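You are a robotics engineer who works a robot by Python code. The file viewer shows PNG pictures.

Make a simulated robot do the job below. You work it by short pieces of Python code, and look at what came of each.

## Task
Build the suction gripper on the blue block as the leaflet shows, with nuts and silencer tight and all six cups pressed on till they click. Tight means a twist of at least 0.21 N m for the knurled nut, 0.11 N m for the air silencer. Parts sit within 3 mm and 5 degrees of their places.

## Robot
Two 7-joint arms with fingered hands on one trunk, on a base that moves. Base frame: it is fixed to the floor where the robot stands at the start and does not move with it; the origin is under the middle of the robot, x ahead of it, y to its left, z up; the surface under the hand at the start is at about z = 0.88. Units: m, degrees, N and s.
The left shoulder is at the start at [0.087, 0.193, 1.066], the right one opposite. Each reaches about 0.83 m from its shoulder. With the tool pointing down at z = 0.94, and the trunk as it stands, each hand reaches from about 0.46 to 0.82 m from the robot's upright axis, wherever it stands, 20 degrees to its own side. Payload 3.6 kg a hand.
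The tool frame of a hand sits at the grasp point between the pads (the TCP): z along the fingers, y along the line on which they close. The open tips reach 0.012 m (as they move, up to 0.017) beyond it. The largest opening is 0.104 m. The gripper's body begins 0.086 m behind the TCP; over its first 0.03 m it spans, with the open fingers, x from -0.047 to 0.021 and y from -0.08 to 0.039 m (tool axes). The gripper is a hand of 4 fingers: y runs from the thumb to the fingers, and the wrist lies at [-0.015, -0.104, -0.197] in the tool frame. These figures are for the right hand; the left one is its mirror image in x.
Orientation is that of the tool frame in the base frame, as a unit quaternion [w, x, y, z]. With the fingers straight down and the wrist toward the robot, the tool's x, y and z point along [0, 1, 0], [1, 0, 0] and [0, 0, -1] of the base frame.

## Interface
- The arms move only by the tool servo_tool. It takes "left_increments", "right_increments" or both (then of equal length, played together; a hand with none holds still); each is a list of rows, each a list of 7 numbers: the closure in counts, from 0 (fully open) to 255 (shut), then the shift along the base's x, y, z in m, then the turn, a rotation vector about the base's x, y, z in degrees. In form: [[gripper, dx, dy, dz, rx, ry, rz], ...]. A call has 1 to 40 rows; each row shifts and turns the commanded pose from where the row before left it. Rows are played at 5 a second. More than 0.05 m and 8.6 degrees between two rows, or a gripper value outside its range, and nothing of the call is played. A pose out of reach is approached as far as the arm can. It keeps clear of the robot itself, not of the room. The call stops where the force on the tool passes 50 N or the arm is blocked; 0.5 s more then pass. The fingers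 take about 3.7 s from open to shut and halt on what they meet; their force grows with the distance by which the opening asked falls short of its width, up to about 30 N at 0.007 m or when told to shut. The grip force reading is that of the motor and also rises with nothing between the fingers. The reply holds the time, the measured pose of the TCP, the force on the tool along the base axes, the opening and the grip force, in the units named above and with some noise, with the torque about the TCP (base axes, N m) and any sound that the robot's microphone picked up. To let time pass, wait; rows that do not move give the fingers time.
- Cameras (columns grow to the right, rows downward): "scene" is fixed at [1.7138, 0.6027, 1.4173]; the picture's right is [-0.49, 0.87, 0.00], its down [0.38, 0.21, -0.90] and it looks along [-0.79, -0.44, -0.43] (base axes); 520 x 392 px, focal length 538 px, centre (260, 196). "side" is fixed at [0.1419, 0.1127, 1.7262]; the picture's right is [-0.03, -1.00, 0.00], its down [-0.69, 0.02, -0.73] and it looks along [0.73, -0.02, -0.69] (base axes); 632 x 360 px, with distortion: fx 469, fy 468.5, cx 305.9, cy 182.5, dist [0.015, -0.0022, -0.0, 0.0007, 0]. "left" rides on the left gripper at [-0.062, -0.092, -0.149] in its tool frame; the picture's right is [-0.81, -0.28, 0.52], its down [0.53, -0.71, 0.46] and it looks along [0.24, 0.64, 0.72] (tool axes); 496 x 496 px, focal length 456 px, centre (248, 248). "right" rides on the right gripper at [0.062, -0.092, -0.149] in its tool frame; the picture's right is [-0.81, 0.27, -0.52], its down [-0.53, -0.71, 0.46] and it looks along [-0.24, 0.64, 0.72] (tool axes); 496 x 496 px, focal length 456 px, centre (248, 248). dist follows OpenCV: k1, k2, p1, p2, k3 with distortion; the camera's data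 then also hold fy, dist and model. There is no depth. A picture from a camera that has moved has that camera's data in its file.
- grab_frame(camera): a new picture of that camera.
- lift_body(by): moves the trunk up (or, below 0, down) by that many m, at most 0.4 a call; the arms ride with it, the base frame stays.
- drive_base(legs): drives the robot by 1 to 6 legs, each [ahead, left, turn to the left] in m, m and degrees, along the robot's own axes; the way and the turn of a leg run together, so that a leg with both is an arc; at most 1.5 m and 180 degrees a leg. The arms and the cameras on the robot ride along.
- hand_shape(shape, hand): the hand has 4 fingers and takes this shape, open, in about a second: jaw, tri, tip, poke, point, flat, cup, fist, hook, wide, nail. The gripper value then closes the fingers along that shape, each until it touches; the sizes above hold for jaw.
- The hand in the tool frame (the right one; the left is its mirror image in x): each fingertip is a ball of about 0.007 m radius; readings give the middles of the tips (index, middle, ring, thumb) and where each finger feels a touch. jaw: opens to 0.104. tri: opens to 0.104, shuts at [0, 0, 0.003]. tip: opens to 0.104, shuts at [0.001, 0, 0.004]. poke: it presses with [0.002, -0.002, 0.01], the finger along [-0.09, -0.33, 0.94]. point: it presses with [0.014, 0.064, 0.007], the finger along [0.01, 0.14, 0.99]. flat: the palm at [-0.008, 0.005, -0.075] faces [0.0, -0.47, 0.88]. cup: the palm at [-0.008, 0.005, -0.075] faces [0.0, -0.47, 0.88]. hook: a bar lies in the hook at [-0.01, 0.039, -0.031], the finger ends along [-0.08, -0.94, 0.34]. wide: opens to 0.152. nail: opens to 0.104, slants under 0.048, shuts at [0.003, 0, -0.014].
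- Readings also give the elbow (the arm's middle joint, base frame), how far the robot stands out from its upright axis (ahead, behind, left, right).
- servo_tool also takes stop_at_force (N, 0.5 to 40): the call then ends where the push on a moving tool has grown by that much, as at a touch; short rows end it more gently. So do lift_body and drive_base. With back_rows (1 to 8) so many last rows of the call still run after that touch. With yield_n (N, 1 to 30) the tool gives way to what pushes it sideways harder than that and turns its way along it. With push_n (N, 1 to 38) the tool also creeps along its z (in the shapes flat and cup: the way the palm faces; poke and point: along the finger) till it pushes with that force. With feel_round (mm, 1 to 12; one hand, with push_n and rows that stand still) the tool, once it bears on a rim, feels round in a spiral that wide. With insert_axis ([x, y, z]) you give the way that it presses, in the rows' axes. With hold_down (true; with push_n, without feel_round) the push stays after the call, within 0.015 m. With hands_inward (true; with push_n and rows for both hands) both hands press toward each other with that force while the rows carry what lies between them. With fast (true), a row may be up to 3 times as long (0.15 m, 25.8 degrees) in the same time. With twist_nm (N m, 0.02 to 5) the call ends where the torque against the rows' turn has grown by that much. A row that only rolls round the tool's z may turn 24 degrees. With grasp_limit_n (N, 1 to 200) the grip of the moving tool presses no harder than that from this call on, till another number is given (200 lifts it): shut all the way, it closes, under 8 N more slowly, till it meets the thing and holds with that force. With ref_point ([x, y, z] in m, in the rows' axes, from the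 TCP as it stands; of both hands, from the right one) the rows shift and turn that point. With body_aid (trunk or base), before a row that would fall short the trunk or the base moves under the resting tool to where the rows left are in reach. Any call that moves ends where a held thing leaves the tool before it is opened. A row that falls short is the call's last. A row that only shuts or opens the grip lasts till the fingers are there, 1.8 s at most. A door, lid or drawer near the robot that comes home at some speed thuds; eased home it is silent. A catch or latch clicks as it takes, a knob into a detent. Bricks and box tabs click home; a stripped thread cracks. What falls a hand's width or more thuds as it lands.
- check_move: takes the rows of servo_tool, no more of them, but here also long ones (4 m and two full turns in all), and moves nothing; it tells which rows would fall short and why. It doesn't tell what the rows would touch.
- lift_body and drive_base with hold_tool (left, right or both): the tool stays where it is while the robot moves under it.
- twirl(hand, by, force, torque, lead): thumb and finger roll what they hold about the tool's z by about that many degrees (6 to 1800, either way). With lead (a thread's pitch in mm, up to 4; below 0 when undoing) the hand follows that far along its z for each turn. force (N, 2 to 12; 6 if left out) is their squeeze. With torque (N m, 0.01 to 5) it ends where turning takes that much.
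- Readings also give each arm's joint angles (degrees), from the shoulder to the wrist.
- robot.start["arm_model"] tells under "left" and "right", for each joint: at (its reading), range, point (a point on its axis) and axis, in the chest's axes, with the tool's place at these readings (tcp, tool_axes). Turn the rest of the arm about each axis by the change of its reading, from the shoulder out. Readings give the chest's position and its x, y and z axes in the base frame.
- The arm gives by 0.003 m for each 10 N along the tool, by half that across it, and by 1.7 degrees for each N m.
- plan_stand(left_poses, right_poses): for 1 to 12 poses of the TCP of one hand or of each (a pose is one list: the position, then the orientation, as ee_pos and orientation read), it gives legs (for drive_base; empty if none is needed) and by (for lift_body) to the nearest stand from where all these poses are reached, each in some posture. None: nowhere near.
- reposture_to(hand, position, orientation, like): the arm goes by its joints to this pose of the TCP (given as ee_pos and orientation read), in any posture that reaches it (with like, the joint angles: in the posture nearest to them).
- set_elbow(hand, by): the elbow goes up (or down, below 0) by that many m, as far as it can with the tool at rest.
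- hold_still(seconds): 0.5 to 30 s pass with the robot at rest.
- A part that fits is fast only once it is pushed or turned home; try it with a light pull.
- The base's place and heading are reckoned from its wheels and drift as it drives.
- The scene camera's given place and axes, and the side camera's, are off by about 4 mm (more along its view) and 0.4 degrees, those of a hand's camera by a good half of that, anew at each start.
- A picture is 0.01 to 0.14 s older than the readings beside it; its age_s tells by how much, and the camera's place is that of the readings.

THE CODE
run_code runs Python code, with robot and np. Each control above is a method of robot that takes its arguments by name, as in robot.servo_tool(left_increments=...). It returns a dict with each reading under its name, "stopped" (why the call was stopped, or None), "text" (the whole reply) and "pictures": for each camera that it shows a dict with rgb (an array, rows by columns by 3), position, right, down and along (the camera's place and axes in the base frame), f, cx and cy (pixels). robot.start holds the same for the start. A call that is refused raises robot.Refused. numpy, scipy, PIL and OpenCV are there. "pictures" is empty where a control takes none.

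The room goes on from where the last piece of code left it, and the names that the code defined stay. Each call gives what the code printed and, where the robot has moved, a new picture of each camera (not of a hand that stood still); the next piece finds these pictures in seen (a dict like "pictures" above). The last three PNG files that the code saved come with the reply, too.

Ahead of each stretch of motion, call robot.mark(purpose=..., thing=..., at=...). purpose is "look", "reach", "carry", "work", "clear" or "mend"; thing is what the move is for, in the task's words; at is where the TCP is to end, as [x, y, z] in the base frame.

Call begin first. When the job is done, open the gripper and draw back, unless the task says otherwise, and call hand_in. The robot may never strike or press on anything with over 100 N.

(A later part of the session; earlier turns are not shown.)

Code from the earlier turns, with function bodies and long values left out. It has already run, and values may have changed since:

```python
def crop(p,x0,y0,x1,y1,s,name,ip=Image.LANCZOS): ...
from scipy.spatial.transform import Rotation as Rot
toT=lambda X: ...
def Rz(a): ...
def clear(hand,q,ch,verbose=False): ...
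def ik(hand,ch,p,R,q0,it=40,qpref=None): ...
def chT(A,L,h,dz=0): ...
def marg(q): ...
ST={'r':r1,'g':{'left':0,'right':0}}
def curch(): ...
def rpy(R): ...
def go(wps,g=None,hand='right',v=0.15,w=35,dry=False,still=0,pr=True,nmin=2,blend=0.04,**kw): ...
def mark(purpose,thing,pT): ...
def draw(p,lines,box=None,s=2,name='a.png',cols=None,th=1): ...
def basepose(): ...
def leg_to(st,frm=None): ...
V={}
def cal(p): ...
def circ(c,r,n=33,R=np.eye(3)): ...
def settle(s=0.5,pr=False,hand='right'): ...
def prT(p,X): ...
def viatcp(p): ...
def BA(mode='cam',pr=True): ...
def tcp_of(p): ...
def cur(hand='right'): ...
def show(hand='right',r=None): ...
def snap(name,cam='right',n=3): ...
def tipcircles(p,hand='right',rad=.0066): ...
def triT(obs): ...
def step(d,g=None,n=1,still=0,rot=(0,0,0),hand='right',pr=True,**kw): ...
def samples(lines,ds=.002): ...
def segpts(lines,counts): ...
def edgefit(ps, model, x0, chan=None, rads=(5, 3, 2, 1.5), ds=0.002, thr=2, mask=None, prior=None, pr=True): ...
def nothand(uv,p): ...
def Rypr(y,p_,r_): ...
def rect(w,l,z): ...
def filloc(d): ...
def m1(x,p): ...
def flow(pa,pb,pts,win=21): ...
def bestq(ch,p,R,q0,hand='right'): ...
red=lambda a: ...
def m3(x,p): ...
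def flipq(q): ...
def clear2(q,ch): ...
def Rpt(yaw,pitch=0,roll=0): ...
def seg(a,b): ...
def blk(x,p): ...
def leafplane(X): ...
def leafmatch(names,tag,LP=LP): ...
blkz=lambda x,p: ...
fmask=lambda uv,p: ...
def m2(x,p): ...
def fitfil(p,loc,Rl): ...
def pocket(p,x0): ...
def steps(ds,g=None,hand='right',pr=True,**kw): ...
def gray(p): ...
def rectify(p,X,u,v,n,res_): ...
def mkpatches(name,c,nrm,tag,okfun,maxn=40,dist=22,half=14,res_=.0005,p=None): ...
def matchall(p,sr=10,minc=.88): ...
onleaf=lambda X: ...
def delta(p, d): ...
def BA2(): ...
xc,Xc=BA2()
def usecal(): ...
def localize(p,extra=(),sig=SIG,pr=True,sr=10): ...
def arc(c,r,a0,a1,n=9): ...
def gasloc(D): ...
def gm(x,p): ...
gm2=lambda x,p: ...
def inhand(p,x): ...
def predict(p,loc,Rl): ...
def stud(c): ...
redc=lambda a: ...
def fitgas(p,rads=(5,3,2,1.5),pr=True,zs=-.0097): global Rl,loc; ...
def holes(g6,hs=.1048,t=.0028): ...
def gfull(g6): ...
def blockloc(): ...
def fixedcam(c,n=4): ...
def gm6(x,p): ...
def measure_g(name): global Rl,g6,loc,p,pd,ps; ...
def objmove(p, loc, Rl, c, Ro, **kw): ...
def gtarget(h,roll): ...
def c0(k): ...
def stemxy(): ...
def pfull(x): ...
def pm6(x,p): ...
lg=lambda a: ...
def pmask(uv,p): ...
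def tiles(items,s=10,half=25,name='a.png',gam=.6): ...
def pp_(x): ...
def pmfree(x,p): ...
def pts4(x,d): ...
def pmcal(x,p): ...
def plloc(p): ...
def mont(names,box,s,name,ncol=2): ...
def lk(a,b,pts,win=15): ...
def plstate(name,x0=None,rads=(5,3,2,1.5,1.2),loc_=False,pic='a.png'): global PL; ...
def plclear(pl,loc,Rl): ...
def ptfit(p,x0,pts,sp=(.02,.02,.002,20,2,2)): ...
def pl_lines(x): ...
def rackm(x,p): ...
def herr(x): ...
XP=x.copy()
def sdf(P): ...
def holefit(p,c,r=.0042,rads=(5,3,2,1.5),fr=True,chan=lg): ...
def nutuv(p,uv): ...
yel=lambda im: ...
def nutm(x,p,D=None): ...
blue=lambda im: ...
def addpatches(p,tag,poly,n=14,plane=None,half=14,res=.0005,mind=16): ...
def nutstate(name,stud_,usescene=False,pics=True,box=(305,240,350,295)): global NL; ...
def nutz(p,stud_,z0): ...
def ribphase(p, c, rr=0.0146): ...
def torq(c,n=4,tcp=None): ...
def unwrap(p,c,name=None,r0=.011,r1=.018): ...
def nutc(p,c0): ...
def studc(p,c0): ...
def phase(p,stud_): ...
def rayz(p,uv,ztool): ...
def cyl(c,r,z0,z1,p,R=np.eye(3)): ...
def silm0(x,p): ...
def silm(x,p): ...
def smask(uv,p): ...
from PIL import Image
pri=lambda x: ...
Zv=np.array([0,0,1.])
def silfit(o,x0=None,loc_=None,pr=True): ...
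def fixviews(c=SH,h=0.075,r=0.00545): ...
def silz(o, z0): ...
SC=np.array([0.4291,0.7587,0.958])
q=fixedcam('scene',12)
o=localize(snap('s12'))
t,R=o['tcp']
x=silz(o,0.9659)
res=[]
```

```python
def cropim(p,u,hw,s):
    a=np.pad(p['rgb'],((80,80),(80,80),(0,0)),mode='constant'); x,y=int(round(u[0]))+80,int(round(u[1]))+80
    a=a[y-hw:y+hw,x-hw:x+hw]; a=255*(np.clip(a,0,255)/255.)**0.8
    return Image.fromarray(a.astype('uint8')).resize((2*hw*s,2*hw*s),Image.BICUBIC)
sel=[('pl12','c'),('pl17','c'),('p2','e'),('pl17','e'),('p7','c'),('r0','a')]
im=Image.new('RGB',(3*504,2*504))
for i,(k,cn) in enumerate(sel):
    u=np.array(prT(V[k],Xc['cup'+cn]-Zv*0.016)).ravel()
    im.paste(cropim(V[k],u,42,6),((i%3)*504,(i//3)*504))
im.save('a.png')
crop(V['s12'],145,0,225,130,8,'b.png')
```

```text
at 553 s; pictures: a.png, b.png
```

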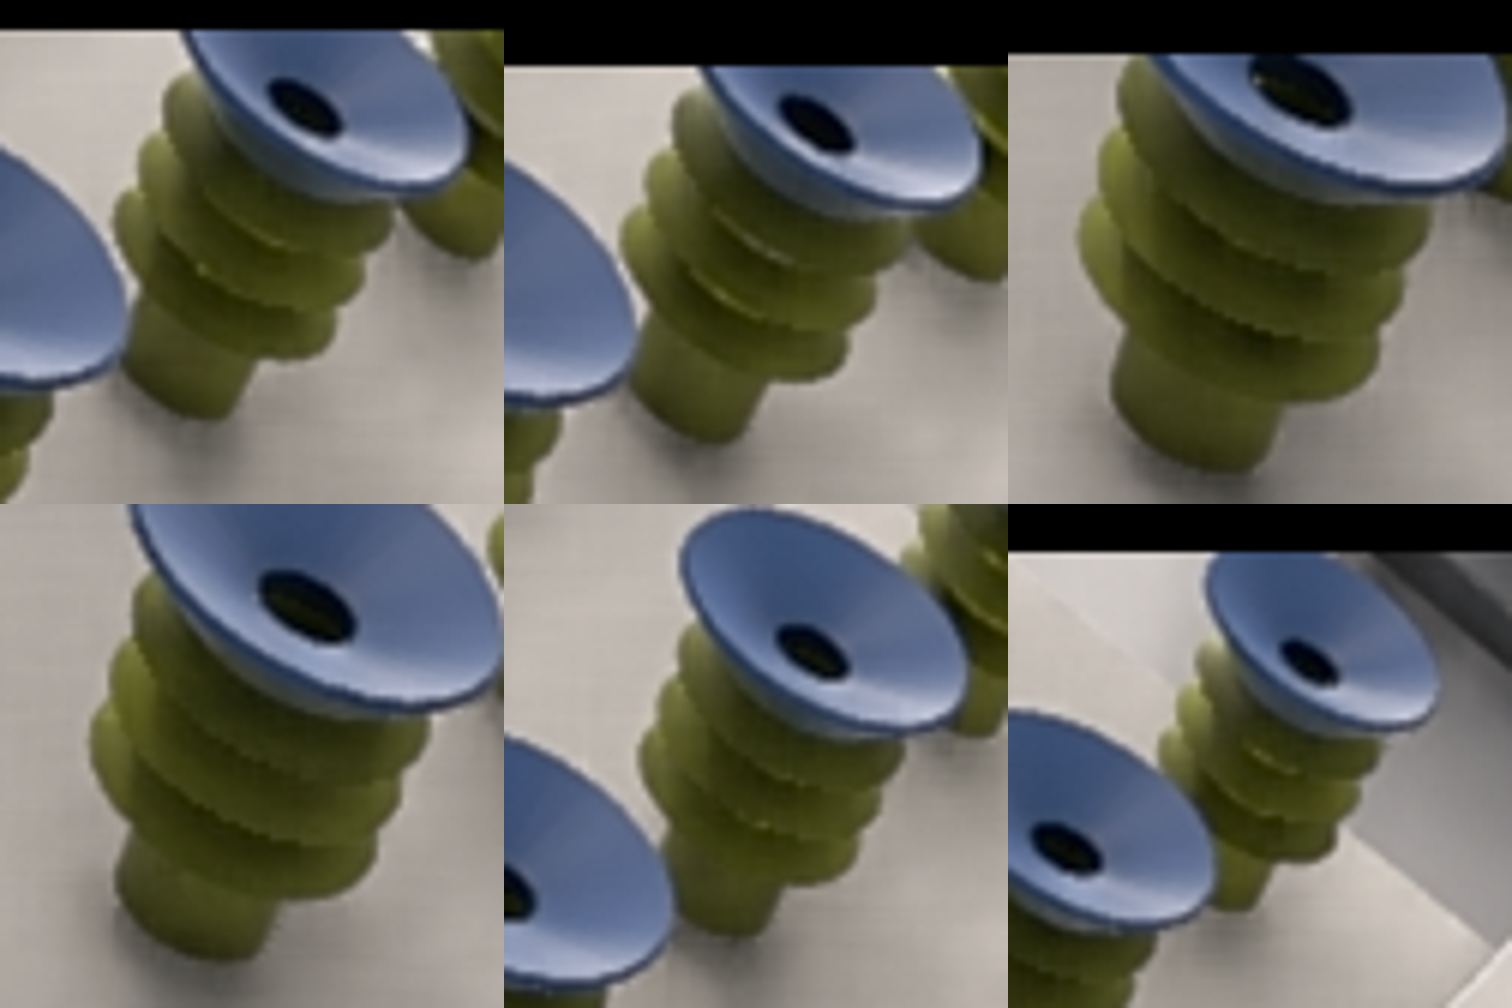

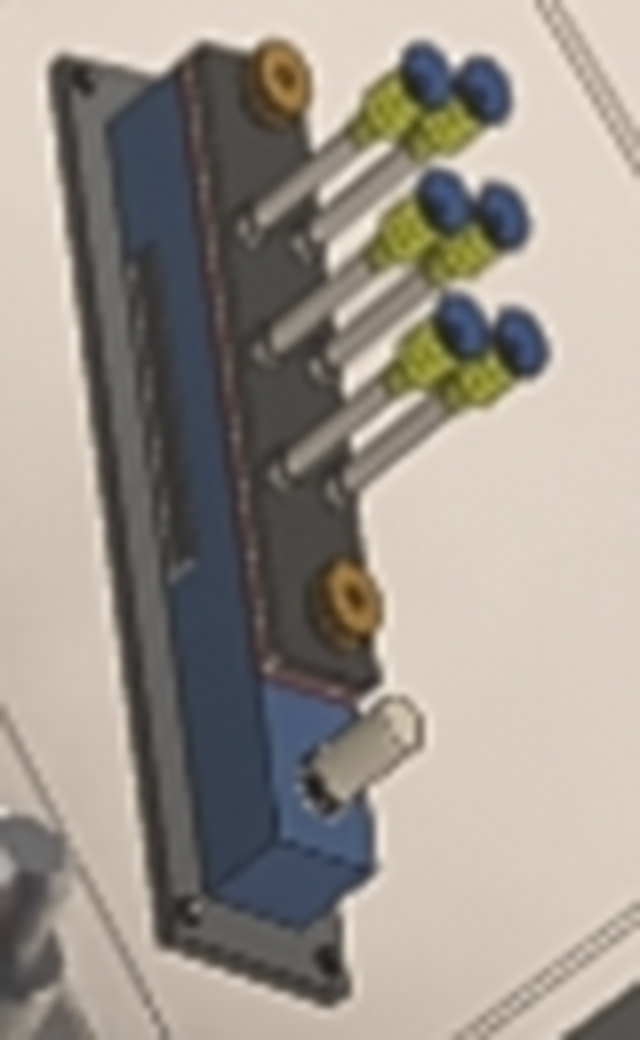

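```python
blue=lambda a: (a[...,2]-a[...,0])*1.0
def lipm(x,p): return [circ(np.array(x[:3]),x[3],49)]
import inspect
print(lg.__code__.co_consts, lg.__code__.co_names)
for cn,ks in (('a',['s0','s1','s2','s3']),('c',['s0','s1','s2','s3'])):
    x=edgefit([V[k] for k in ks],lipm,np.r_[Xc['cup'+cn],0.013],rads=(6,4,2,1.5)); print(cn,x)
def cuplines(c,R=np.eye(3),P=None):
    P=P or CP
    return [circ(c+R@np.array([0,0,z]),r,49,R) for r,z in P]
CP=[(0.013,0),(0.0035,-0.004),(0.0105,-0.0095),(0.0105,-0.015),(0.0105,-0.0205),(0.0062,-0.033)]
ims=[]
for k,cn in [('p7','c'),('pl17','e'),('s1','a')]:
    p=V[k]; c0=Xc['cup'+cn]
    x=edgefit([p],lipm,np.r_[c0,0.013],rads=(8,5,3,2,1.5),prior=lambda x:np.array([(x[2]-0.92)/1e-5])); print(x)
    u=np.array(prT(p,x[:3]-Zv*0.016)).ravel().astype(int)
    draw(p,cuplines(x[:3]),(max(0,u[0]-45),max(0,u[1]-45),max(0,u[0]-45)+90,max(0,u[1]-45)+90),7,'a.png'); ims.append(Image.open('a.png').copy())
im=Image.new('RGB',(630*3,630))
for i,a in enumerate(ims): im.paste(a,(630*i,0))
im.save('a.png')
```

```text
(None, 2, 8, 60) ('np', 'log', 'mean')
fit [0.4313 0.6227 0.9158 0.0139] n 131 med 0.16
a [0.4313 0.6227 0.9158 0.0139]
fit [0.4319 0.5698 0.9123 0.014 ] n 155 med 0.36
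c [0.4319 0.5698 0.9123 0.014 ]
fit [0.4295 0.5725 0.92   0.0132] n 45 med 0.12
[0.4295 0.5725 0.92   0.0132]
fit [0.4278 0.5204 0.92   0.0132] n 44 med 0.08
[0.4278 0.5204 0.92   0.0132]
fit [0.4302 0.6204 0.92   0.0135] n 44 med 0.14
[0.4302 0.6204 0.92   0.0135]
at 553 s; pictures: a.png
```

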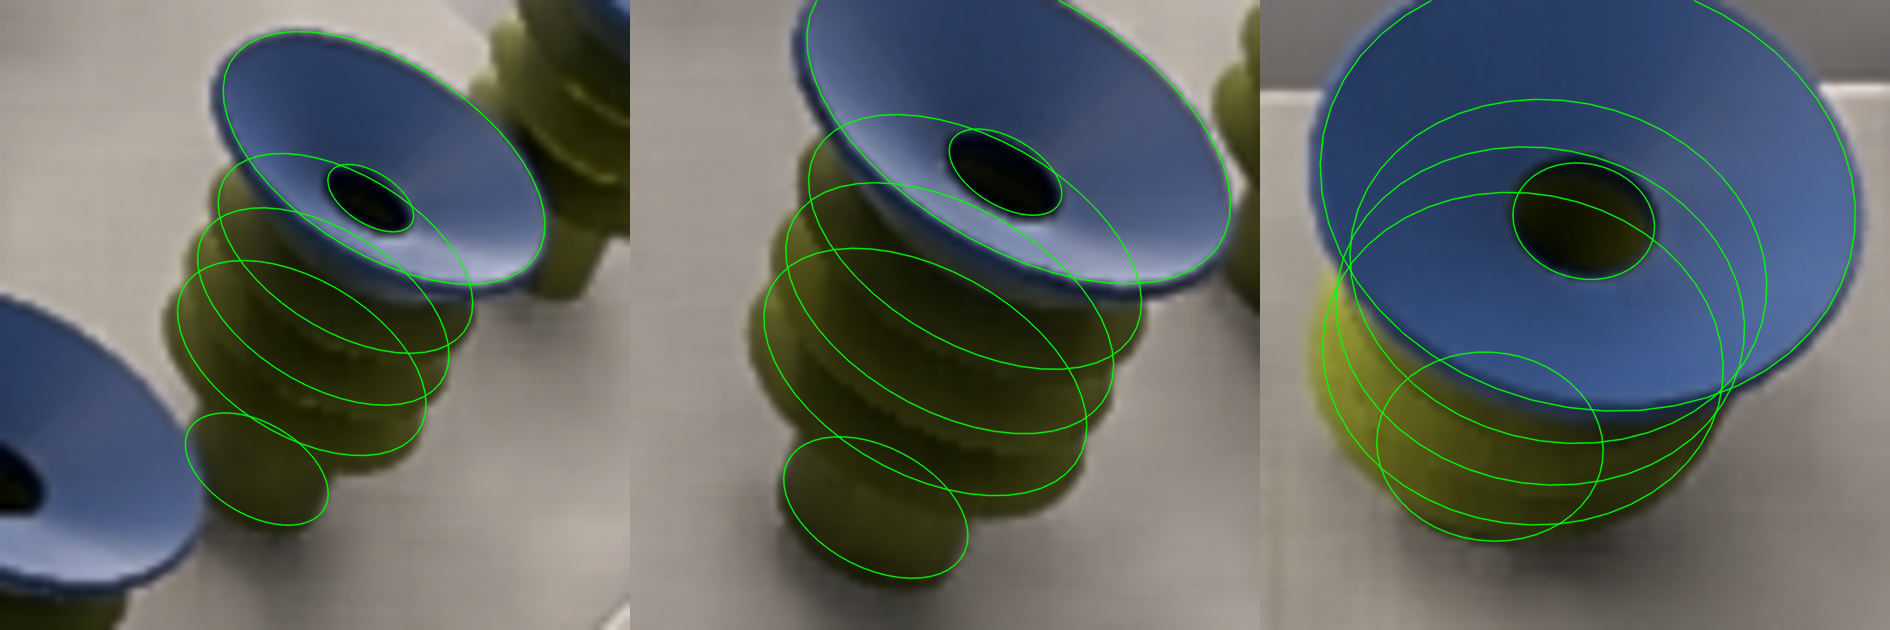

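```python
CP=[(0.0134,0),(0.0035,-0.004),(0.0108,-0.0105),(0.0108,-0.016),(0.0108,-0.0216),(0.0064,-0.0335)]
for k in ['n1','n2','n3','n4','n12','n13','n14','m2','m3','f2','f3']:
    r=V[k]['r']; print(k,r.get('right_shape'),r.get('right_width'),r.get('right_grasp_force'),r.get('right_fingertips'))
q0=np.array(ST['r']['right_joint angles']); ch=curch()
print(bestq(ch,np.array([0.429,0.62,0.917]),Rpt(50),q0))
print([ (j['range']) for j in robot.start['arm_model']['right']['joints']] if isinstance(robot.start['arm_model']['right'],dict) and 'joints' in robot.start['arm_model']['right'] else robot.start['arm_model']['right'])
print(basepose())
print(ik('right',ch,np.array([0.429,0.62,0.917]),Rpt(50),q0))
```

```text
n1 tri 0.0442 0.0 [[0.0091, 0.0289, 0.0036], [-0.0096, 0.0287, 0.004], [-0.0247, -0.0077, -0.0555], [-0.0008, -0.03, 0.0033]]
n2 tri 0.0439 0.1 [[0.0091, 0.0289, 0.0036], [-0.0096, 0.0287, 0.004], [-0.0247, -0.0077, -0.0555], [-0.0008, -0.03, 0.0033]]
n3 tri 0.0376 0.1 [[0.0089, 0.0262, 0.0033], [-0.0096, 0.025, 0.0036], [-0.0247, -0.0077, -0.0555], [0.0003, -0.0264, 0.0031]]
n4 tri 0.0231 5.4 [[0.0082, 0.0197, 0.0042], [-0.0092, 0.0178, 0.0037], [-0.0256, -0.0052, -0.064], [0.0015, -0.0196, 0.0032]]
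n12 tip 0.0283 0.0 [[0.0052, 0.0233, 0.0051], [-0.0078, -0.0033, -0.0464], [-0.026, -0.0061, -0.055], [-0.0053, -0.0244, 0.0026]]
n13 tip 0.0339 0.0 [[-0.0001, 0.025, 0.0037], [-0.009, -0.0036, -0.0487], [-0.0241, -0.0058, -0.0561], [0.0008, -0.0254, 0.0028]]
n14 tip 0.021 22.0 [[-0.0002, 0.0181, 0.0038], [-0.0083, -0.0014, -0.0591], [-0.0255, -0.0051, -0.0648], [0.0028, -0.018, 0.0032]]
m2 tri 0.0427 0.0 [[0.0085, 0.029, 0.0037], [-0.0088, 0.0299, 0.0048], [-0.0246, -0.0076, -0.0546], [-0.0001, -0.0295, 0.0029]]
m3 tri 0.0374 0.0 [[0.0082, 0.0264, 0.0041], [-0.0092, 0.0252, 0.004], [-0.0246, -0.0076, -0.0546], [-0.0002, -0.0253, 0.0031]]
f2 tip 0.0212 0.1 [[-0.0004, 0.0171, 0.0037], [-0.0092, -0.0035, -0.047], [-0.0245, -0.0066, -0.0564], [0.0001, -0.018, 0.0029]]
f3 tip 0.0189 0.0 [[-0.0004, 0.0171, 0.0037], [-0.0092, -0.0035, -0.047], [-0.0245, -0.0066, -0.0564], [0.0001, -0.018, 0.0029]]
[ 60.743   81.6763 -44.5379 140.4394  50.2354 -61.4765  48.2632]
{'at': [121.64, 47.24, -40.94, 111.41, -109.64, 114.3, -131.55], 'range': [[-66.0, 170.0], [-23.0, 147.0], [-147.0, 147.0], [2.0, 144.0], [-164.0, 164.0], [-115.0, 115.0], [-172.0, 172.0]], 'point': [[0.02, -0.1246, 0.0], [0.02, -0.1926, 0.0], [0.0741, -0.2613, 0.0333], [0.2007, -0.4087, 0.1372], [0.1982, -0.361, 0.2213], [0.1593, -0.2274, 0.3591], [0.2115, -0.2274, 0.3417]], 'axis': [[0.0, -1.0, 0.0], [0.5246, 0.0, -0.8513], [0.578, -0.7342, 0.3562], [-0.8159, -0.5129, 0.2669], [-0.1986, 0.6822, 0.7037], [-0.2371, 0.6632, -0.7099], [0.9485, -0.0001, -0.3169]], 'slides': [False, False, False, False, False, False, False], 'tcp': [0.3572, -0.2125, 0.2558], 'tool_axes': [[0.0001, 1.0, -0.0001], [0.8239, 0.0, 0.5668], [0.5668, -0.0002, -0.8239]]}
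(np.float64(-0.03570881967087536), np.float64(0.5765490527246688), 35.1)
(array([101.7384,  84.035 , -87.7688, 140.4454,  49.5423, -57.03  ,  52.6228]), np.float64(6.665798647276233e-06))
at 553 s; pictures: none, as the robot has not moved
```

```python
Ls=pl_lines(XP); print(len(Ls),XP)
yawP=np.radians(XP[3]) if abs(XP[3])>0.1 else XP[3]
STEM={}
for rn,sl in (('n',-1),('m',0),('f',1)):
    for cn,sa in (('i',-1),('o',1)):
        v=np.array([sa*0.0159,sl*0.0495,0.0664]); STEM[rn+cn]=XP[:3]+Rz(-0.44)@v
print(STEM)
print(marg('right',q0) if marg.__code__.co_argcount==2 else marg(q0), clear('right',q0,ch))
def evalst(A,L,h,yc,ys,pr=False):
    ch=chT(A,L,h); worst=99; q=q0.copy(); out=[]
    for P,y in [(Xc['cup'+k]+Zv*-0.003,yc) for k in 'abef']+[(STEM[k]+Zv*0.025,ys) for k in ('ni','no','fi','fo')]:
        q,e=ik('right',ch,P,Rpt(y),q)
        m=marg('right',q); c=clear('right',q,ch)
        out.append((round(float(m)),round(e,4),q.round(0),c))
    if pr:
        for o_ in out: print(o_)
    return min(o_[0] for o_ in out),max(o_[1] for o_ in out),min(o_[3][0] for o_ in out)
evalst(-0.036-0.12*0.818,0.576-0.12*0.575,35,60,60,True)
evalst(-0.036-0.13,0.576,35,60,60,True)
```

```text
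9 [ 0.4295  0.9202  0.9367 -0.4363  0.3211 -0.0396]
{'ni': array([0.4132, 0.8708, 1.0031]), 'no': array([0.445 , 0.8706, 1.0031]), 'mi': array([0.4136, 0.9203, 1.0031]), 'mo': array([0.4454, 0.92  , 1.0031]), 'fi': array([0.4139, 0.9698, 1.0031]), 'fo': array([0.4457, 0.9695, 1.0031])}
15.0 [0.2059 0.2208 0.202  0.1845 0.178  0.1826 0.1889 0.1705 0.2187 0.2172 0.1889 0.183  0.1691 0.142  0.111  0.0982 0.2039 0.2047]
Traceback (most recent call last):
  File "code179", line 18, in <module>
    evalst(-0.036-0.12*0.818,0.576-0.12*0.575,35,60,60,True)
    ~~~~~~^^^^^^^^^^^^^^^^^^^^^^^^^^^^^^^^^^^^^^^^^^^^^^^^^^
  File "code179", line 13, in evalst
    m=marg('right',q); c=clear('right',q,ch)
TypeError: marg() takes 1 positional argument but 2 were given
at 553 s; pictures: none, as the robot has not moved
```

```python
def evalst(A,L,h,yc,ys,pr=False):
    ch=chT(A,L,h); q=q0.copy(); out=[]
    for P,y in [(Xc['cup'+k]+Zv*-0.003,yc) for k in 'abef']+[(STEM[k]+Zv*0.025,ys) for k in ('ni','no','fi','fo')]:
        q,e=ik('right',ch,P,Rpt(y),q)
        m=marg(q); c=clear('right',q,ch)
        out.append((round(float(m)),round(float(e),4),q.round(0),round(float(c.min()),3)))
    if pr:
        for o_ in out: print(o_)
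        print()
    return min(o_[0] for o_ in out),max(o_[1] for o_ in out),min(o_[3] for o_ in out)
print(curch()[0], chT(-0.0357,0.5765,35.1)[0])
evalst(-0.036-0.12*0.818,0.576-0.12*0.575,35,60,60,True)
evalst(-0.036-0.13,0.576,35,60,60,True)
evalst(-0.036-0.10,0.576,35,55,65,True)
```

```text
[0.0053 0.6091 1.1821] [0.006  0.6058 1.181 ]
(32, 0.0, array([106.,  67., -86., 112.,  68., -51.,  26.]), 0.024)
(19, 0.0, array([105.,  69., -87., 125.,  59., -54.,  39.]), 0.024)
(27, 0.0, array([105.,  85., -88., 117.,  78., -45.,  11.]), 0.024)
(13, 0.0, array([104.,  90., -89., 131.,  68., -46.,  23.]), 0.024)
(44, 0.0, array([119.,  21., -81.,  73.,  71., -66.,  29.]), 0.066)
(43, 0.0, array([119.,  20., -81.,  65.,  74., -64.,  22.]), 0.066)
(18, 0.0, array([121.,  -5., -80.,  30.,  75., -61.,  12.]), 0.066)
(0, 0.0085, array([122., -16., -76.,   2.,  82., -58.,  -8.]), 0.06)

(35, 0.0, array([105.,  77., -86., 109.,  79., -46.,  10.]), 0.024)
(22, 0.0, array([105.,  81., -87., 122.,  69., -48.,  23.]), 0.024)
(35, 0.0, array([104.,  92., -88., 109.,  93., -43., -10.]), 0.024)
(21, 0.0, array([103.,  99., -88., 123.,  85., -41.,   0.]), 0.024)
(49, 0.0001, array([118.,  33., -79.,  82.,  73., -66.,  25.]), 0.066)
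(50, 0.0, array([117.,  32., -79.,  74.,  76., -65.,  18.]), 0.066)
(36, 0.0, array([119.,  13., -80.,  54.,  74., -64.,  18.]), 0.066)
(32, 0.0002, array([119.,   9., -78.,  41.,  77., -62.,   8.]), 0.066)

(26, 0.0, array([105.,  79., -86., 118.,  68., -48.,  25.]), 0.024)
(13, 0.0, array([103.,  82., -87., 131.,  59., -51.,  38.]), 0.024)
(25, 0.0, array([103.,  96., -87., 119.,  82., -42.,   5.]), 0.024)
(12, 0.0, array([102., 102., -89., 132.,  73., -41.,  16.]), 0.024)
(48, 0.0, array([117.,  35., -79.,  88.,  74., -67.,  24.]), 0.066)
(50, 0.0, array([117.,  33., -78.,  80.,  76., -65.,  17.]), 0.066)
(38, 0.0, array([118.,  15., -79.,  62.,  74., -64.,  18.]), 0.066)
(36, 0.0001, array([118.,  13., -78.,  52.,  77., -63.,  10.]), 0.066)
at 553 s; pictures: none, as the robot has not moved
```

```python
O={k:localize(V[k],pr=False) for k in ['s4','s5','s9','s11','s12']}
def steml(c): return [circ(c,0.00235),circ(c-Zv*0.0015,0.0035),circ(c-Zv*0.010,0.0055)]
ims=[]
for k in ['s4','s11','s12']:
    for sn in ['ni','no']:
        p=O[k]; u=np.array(prT(p,STEM[sn])).ravel().astype(int)
        draw(p,steml(STEM[sn]),(u[0]-30,u[1]-15,u[0]+20,u[1]+40),9,'a.png'); ims.append(Image.open('a.png').copy())
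im=Image.new('RGB',(450*3,495*2))
for i,a in enumerate(ims): im.paste(a,(450*(i//2),495*(i%2)))
im.save('a.png')
crop(O['s11'],55,25,185,90,10,'b.png')
pl=robot.grab_frame(camera='left')['pictures']['left']; Image.fromarray(pl['rgb']).save('c.png')
```

```text
at 553 s; pictures: a.png, b.png, c.png
```

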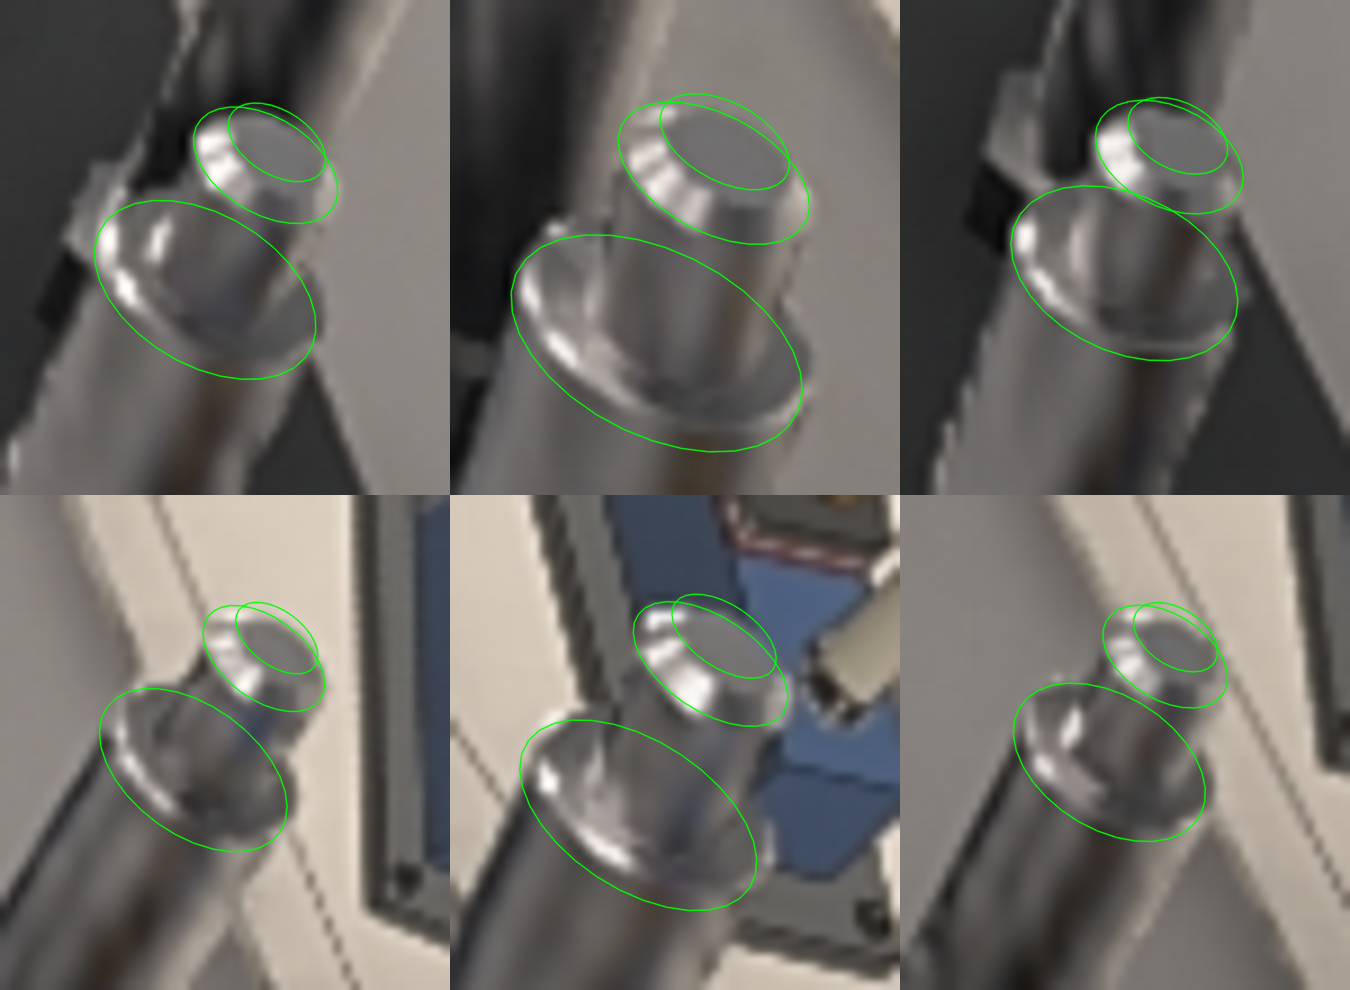

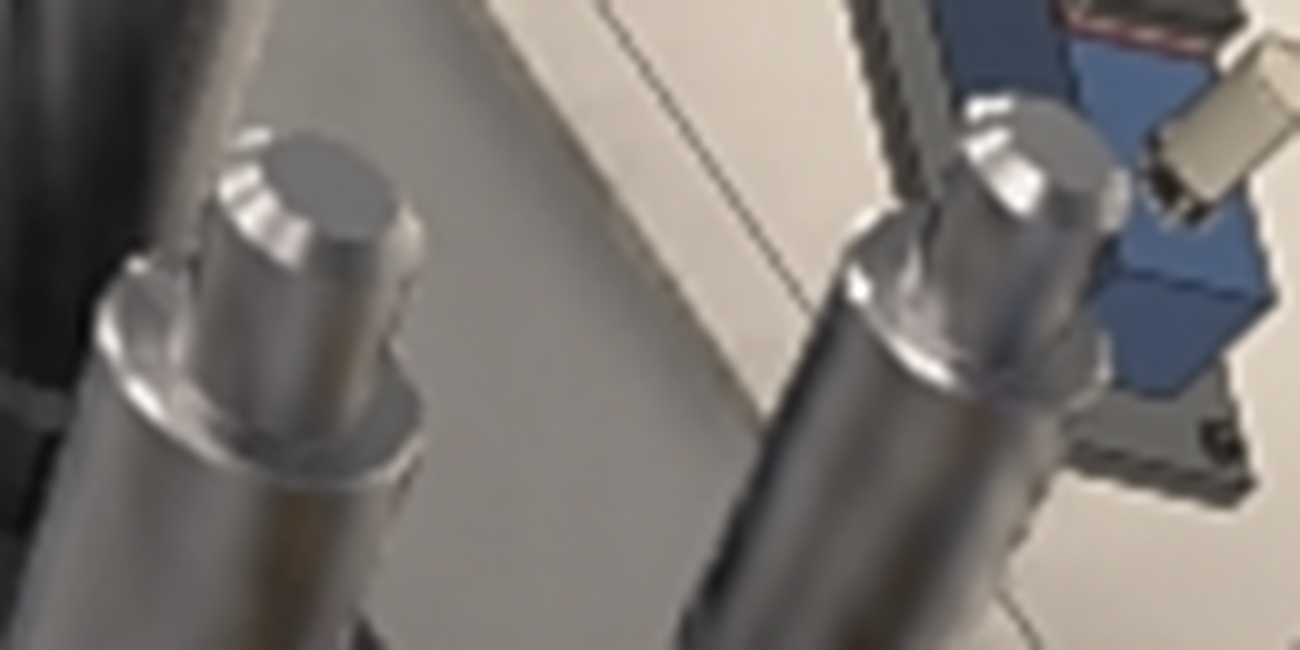

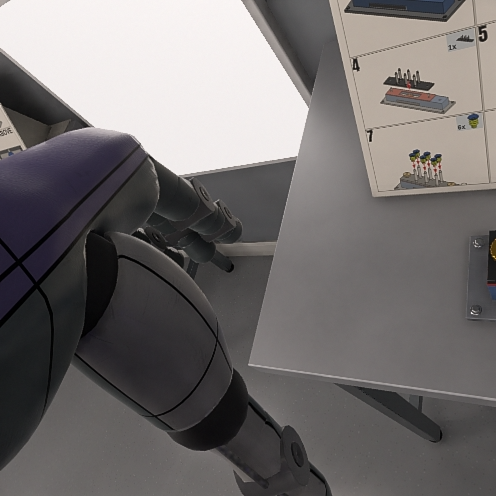

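```python
print(evalst(-0.152,0.593,29,60,60))
leg=leg_to((-0.152,0.593,29)); print(leg)
mark('reach','suction cup 1',Xc['cupb']-Zv*0.0096)
r=robot.drive_base(legs=[list(map(float,leg))]); ST['r']=r; ST['stand']=3; show()
r=robot.hand_shape(shape='tri',hand='right'); ST['r']=r; ST['g']['right']=0; show()
print(basepose())
p=snap('c0')
o=localize(p,sig=np.array([0.006,0.006,0.001,0.002,0.002,0.01]),sr=25)
print(p['tcp'][0],o['tcp'][0])
```

```text
(20, 0.0002, 0.024)
[-0.0898792958941074, 0.0756902997221262, -6.100000000000001]
t 554.5 right p [0.3251 0.7208 1.0063] ypr [31.75 -0.41 -0.02] F [-0.14  1.05 -0.1 ] M [-0.01 -0.01  0.04] w 0.0376 gf 0.0 stop None
   q [115.3, 51.9, -81.1, 128.9, 57.4, -85.7, 73.7] tips [0.0001, 0.026, 0.0037] [-0.0005, -0.0268, 0.0029]
   CAMTCP [0.3254 0.7195 1.0062] [31.88 -0.41 -0.03]
t 555.4 right p [0.3255 0.7206 1.0059] ypr [31.75 -0.41 -0.02] F [-0.98 -0.21  0.4 ] M [-0.01 -0.03  0.  ] w 0.0937 gf 0.1 stop None
   q [115.3, 51.9, -81.1, 128.9, 57.4, -85.7, 73.7] tips [0.0083, 0.0586, 0.0027] [-0.0002, -0.059, 0.001]
   CAMTCP [0.3257 0.7192 1.0058] [31.87 -0.38 -0.01]
(np.float64(-0.15674773522392532), np.float64(0.598423259492953), 28.8)
loc n 15 d [ 2.3  1.3  0.1 -0.5 -1.2 -4.4] rms 0.1 sd [0.35 0.35 0.34]
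[0.3257 0.7192 1.0058] [0.328  0.7205 1.0059]
at 556 s; pictures: scene, right, left, side
```

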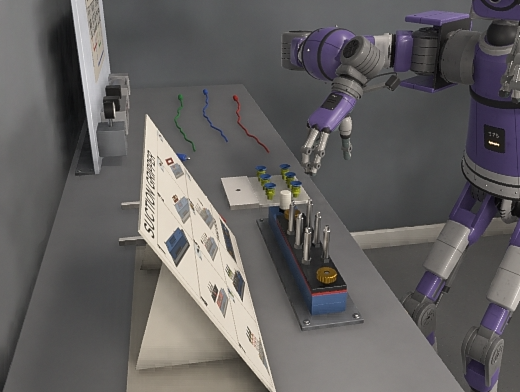

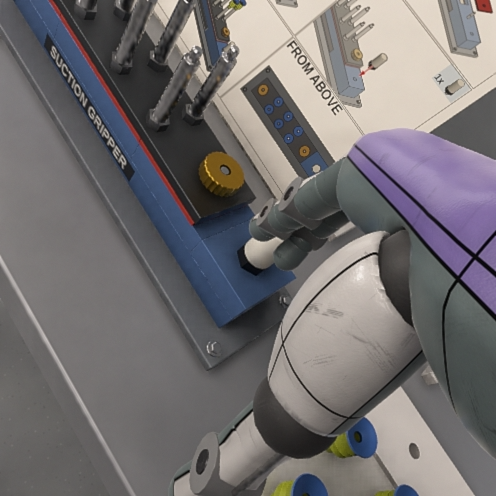

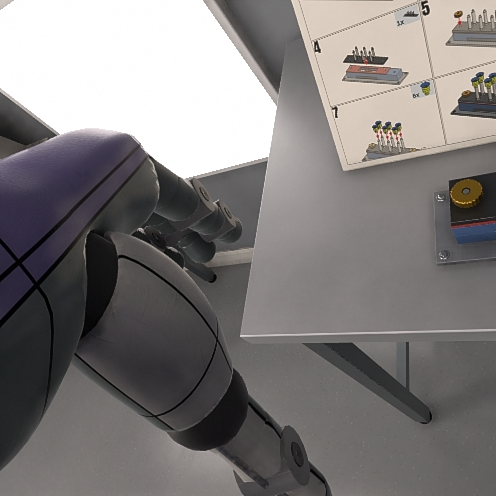

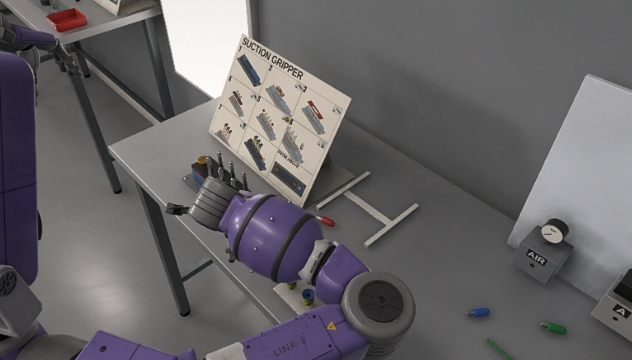

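```python
OFF=np.array([0.0023,0.0013,0.0])   # true - reported
YAW=60; CL=np.array([-0.0003,0.0008,0]); GO=160
def cupm(x,p):
    # x: A,L,ztop,rx,ry (deg): lip ring, inner hole
    R=Rot.from_rotvec(np.radians([x[3],x[4],0])).as_matrix(); c=np.array(x[:3])
    return [circ(c+R@np.array([0,0,-0.0004]),0.0135,49,R),circ(c+R@np.array([0,0,-0.004]),0.0035,25,R)]
from scipy.spatial.transform import Rotation as Rot
hv=Xc['cupb']-OFF-Rpt(YAW)@CL; hv[2]=0.947
go([(hv,Rpt(YAW))],GO,v=0.07)
settle(0.5)
p=snap('c1'); t,R=p['tcp']
c0=Xc['cupb']-OFF; c0[2]=0.92
x=edgefit([p],cupm,np.r_[c0,0,0],rads=(8,5,3,2,1.5),prior=lambda x:np.array([(x[2]-0.92)/1e-5,x[3]/0.01,x[4]/0.01]))
print(R.T@(x[:3]-t))
draw(p,cuplines(x[:3])+list(tipcircles(p)),(130,240,330,450),5,'a.png')
```

```text
t 558.2 right p [0.3642 0.6219 0.9466] ypr [60.2  0.   0. ] F [-0.38  0.33  0.5 ] M [-0.01 -0.01  0.  ] w 0.0393 gf 0.0 stop None
   q [105.2, 76.9, -82.1, 123.7, 73.5, -52.5, 19.8] tips [0.0089, 0.0274, 0.0039] [-0.0004, -0.0278, 0.0034]
   >> right joints allow a turn about the tool's z of: [140.0, -190.0]
   CAMTCP [0.3651 0.6217 0.9473] [60.2  -0.08 -0.04]
fit [ 0.3675  0.6232  0.92    0.     -0.0001] n 65 med 0.21
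[-0.0013  0.0022  0.0275]
at 559 s; pictures: scene, right, side, a.png
```

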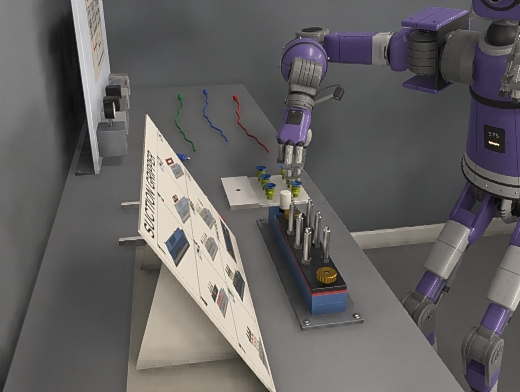

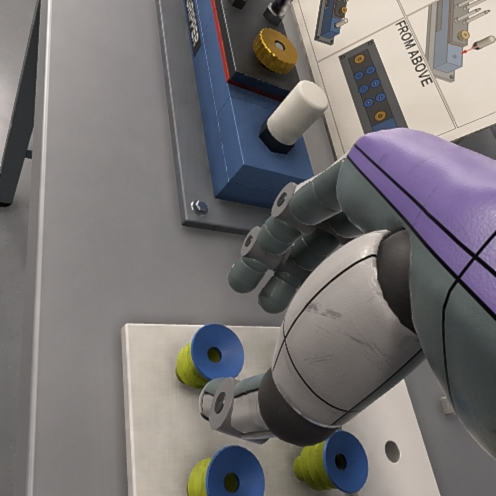

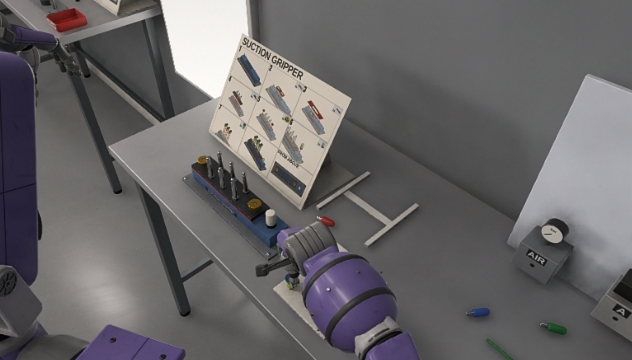

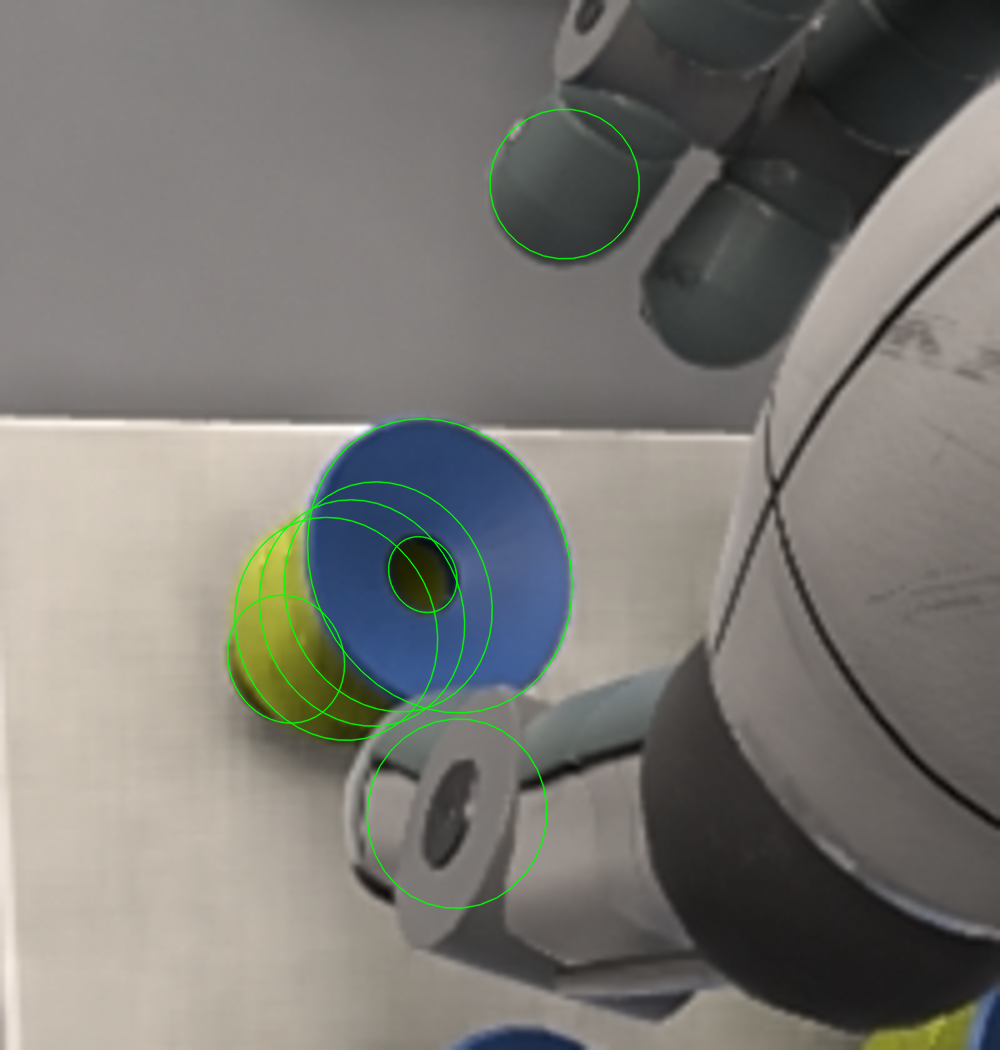

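```python
def loc2(p,pr=True):
    return localize(p,sig=np.array([0.004,0.004,0.001,0.002,0.002,0.006]),sr=20,pr=pr)
try:
    o=loc2(p); xo=edgefit([o],cupm,np.r_[Xc['cupb'][:2],0.92,0,0],rads=(8,5,3,2,1.5),prior=lambda x:np.array([(x[2]-0.92)/1e-5,x[3]/0.01,x[4]/0.01])); print(o['tcp'][0],o['tcp'][1].T@(xo[:3]-o['tcp'][0]))
except Exception as e: print('loc fail',e)
tg=x[:3]-Rpt(YAW)@CL; tg[2]=0.9104
go([(tg,Rpt(YAW))],GO,v=0.05)
settle(0.5)
p=snap('c2'); t,R=p['tcp']
x=edgefit([p],cupm,x,rads=(8,5,3,2,1.5),prior=lambda x:np.array([(x[2]-0.92)/1e-5,x[3]/0.01,x[4]/0.01]))
print(R.T@(x[:3]-t), ST['r']['right_fingertips'])
draw(p,cuplines(x[:3])+list(tipcircles(p)),(160,240,330,450),5,'a.png')
```

```text
loc n 12 d [ 1.7 -0.7 -0.6  4.2 -0.9 -4.1] rms 0.08 sd [0.67 0.34 0.47]
fit [ 0.3688  0.6224  0.92    0.     -0.    ] n 67 med 0.18
[0.3669 0.6211 0.9469] [-0.0011  0.0019  0.0269]
t 560.8 right p [0.3681 0.62   0.9092] ypr [59.71 -0.23 -0.1 ] F [-0.93  0.15 -0.9 ] M [-0.02  0.01 -0.01] w 0.0393 gf 0.1 stop None
   q [100.4, 75.9, -84.0, 121.8, 68.0, -47.7, 21.3] tips [0.0089, 0.0274, 0.0039] [-0.0004, -0.0278, 0.0034]
   >> right joints allow a turn about the tool's z of: [140.0, -190.0]
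   CAMTCP [0.3683 0.6195 0.9082] [59.63 -0.13  0.01]
fit [ 0.367   0.6217  0.92    0.0001 -0.0001] n 61 med 0.35
[ 0.0023  0.0011 -0.0117] [[0.0089, 0.0274, 0.0039], [-0.009, 0.0266, 0.0037], [-0.0248, -0.0072, -0.0548], [-0.0004, -0.0278, 0.0034]]
at 561 s; pictures: scene, right, side, a.png
```

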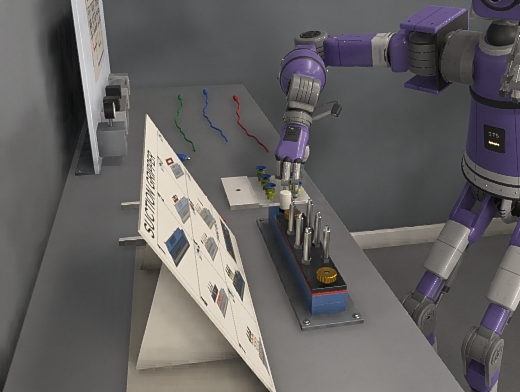

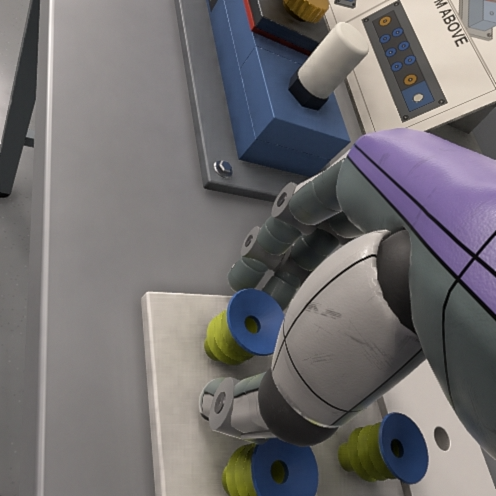

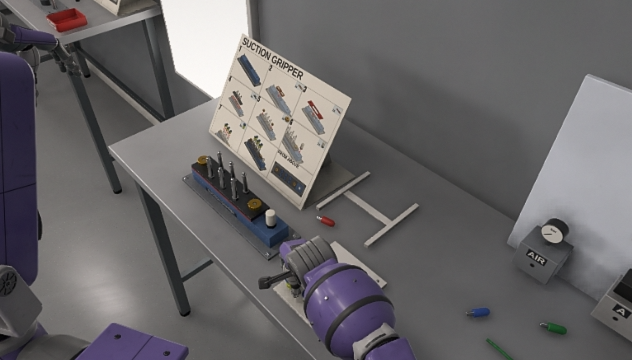

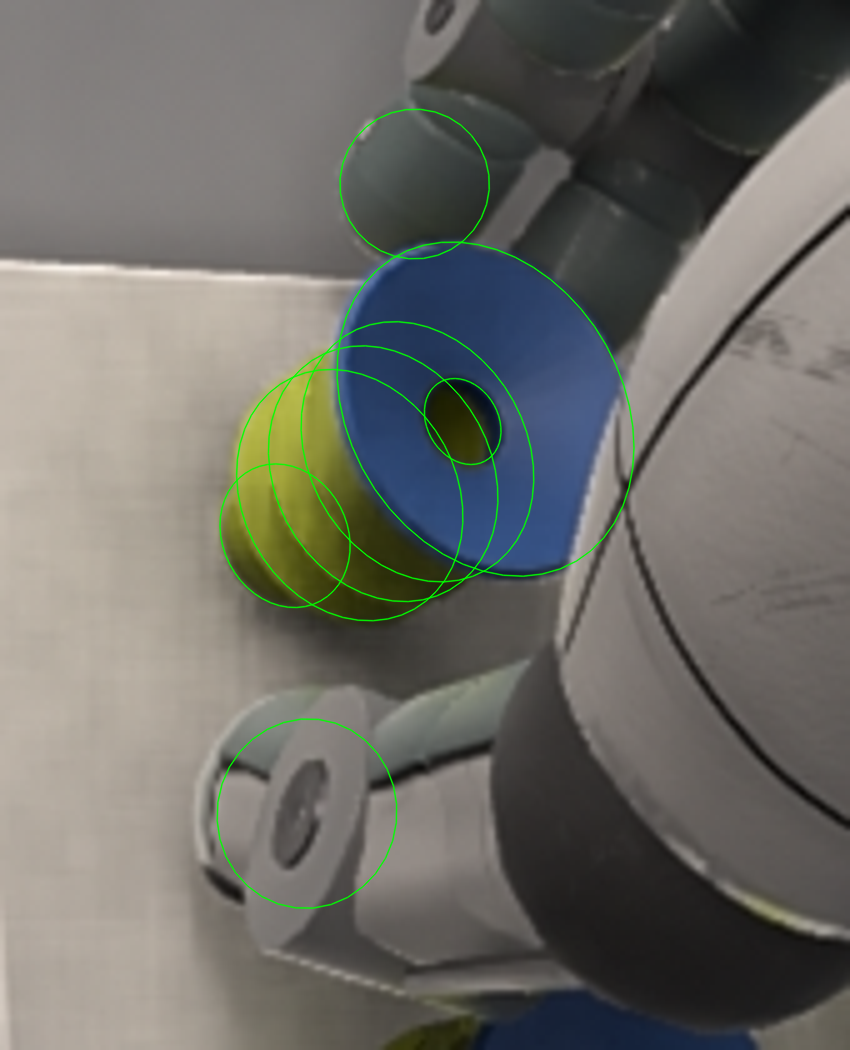

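```python
def handmask(u):
    u=np.atleast_2d(u)
    # True where usable: left of / above thumb body
    edge=np.interp(u[:,1],[0,130,230,260,290,330,370,440,450,496],[496,380,345,312,290,277,268,262,496,496])
    return u[:,0]<edge-2
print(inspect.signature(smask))
PZ=lambda x:np.array([(x[2]-0.92)/1e-5,x[3]/0.01,x[4]/0.01])
o1=loc2(V['c1'],False)
o2=loc2(p)
for o_ in (o1,o2):
    for cn in 'abd':
        xo=edgefit([o_],cupm,np.r_[Xc['cup'+cn][:2],0.92,0,0],rads=(8,5,3,2,1.5),prior=PZ,pr=False); print(cn,xo[:2],o_['tcp'][1].T@(xo[:3]-o_['tcp'][0]))
```

```text
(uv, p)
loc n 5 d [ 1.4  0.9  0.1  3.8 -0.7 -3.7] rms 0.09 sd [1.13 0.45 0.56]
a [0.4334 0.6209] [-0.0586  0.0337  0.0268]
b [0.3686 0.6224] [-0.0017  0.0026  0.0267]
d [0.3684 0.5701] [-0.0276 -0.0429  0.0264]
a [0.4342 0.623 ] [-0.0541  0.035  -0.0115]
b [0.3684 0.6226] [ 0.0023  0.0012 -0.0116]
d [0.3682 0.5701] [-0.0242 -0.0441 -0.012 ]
at 561 s; pictures: none, as the robot has not moved
```

```python
print(V['c2'] is p, V['c2'].keys(), np.array(V['c2']['position'])-np.array(p['position']))
o1=loc2(cal(V['c1']))
hm=lambda uv,p: handmask(uv)
def cupm2(x,p):
    R=Rot.from_rotvec(np.radians([x[3],x[4],0])).as_matrix(); c=np.array(x[:3])
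    return [circ(c+R@np.array([0,0,-0.0004]),0.0135,49,R),circ(c+R@np.array([0,0,-0.004]),0.0035,25,R)]
L=[]
for cn in 'abd': L+=cuplines(np.r_[Xc['cup'+cn][:2],0.92])[:2]
draw(o2,L,(150,260,496,496),4,'a.png')
draw(o1,L,(150,260,496,496),4,'b.png')
```

```text
False dict_keys(['position', 'right', 'down', 'along', 'f', 'cx', 'cy', 'age_s', 'rgb', 'cam', 'r', 'name', 'stand', 'tcp']) [ 0.0006 -0.0003 -0.0001]
loc n 12 d [ 1.7 -0.7 -0.6  4.2 -0.9 -4.1] rms 0.08 sd [0.67 0.34 0.47]
at 561 s; pictures: a.png, b.png
```

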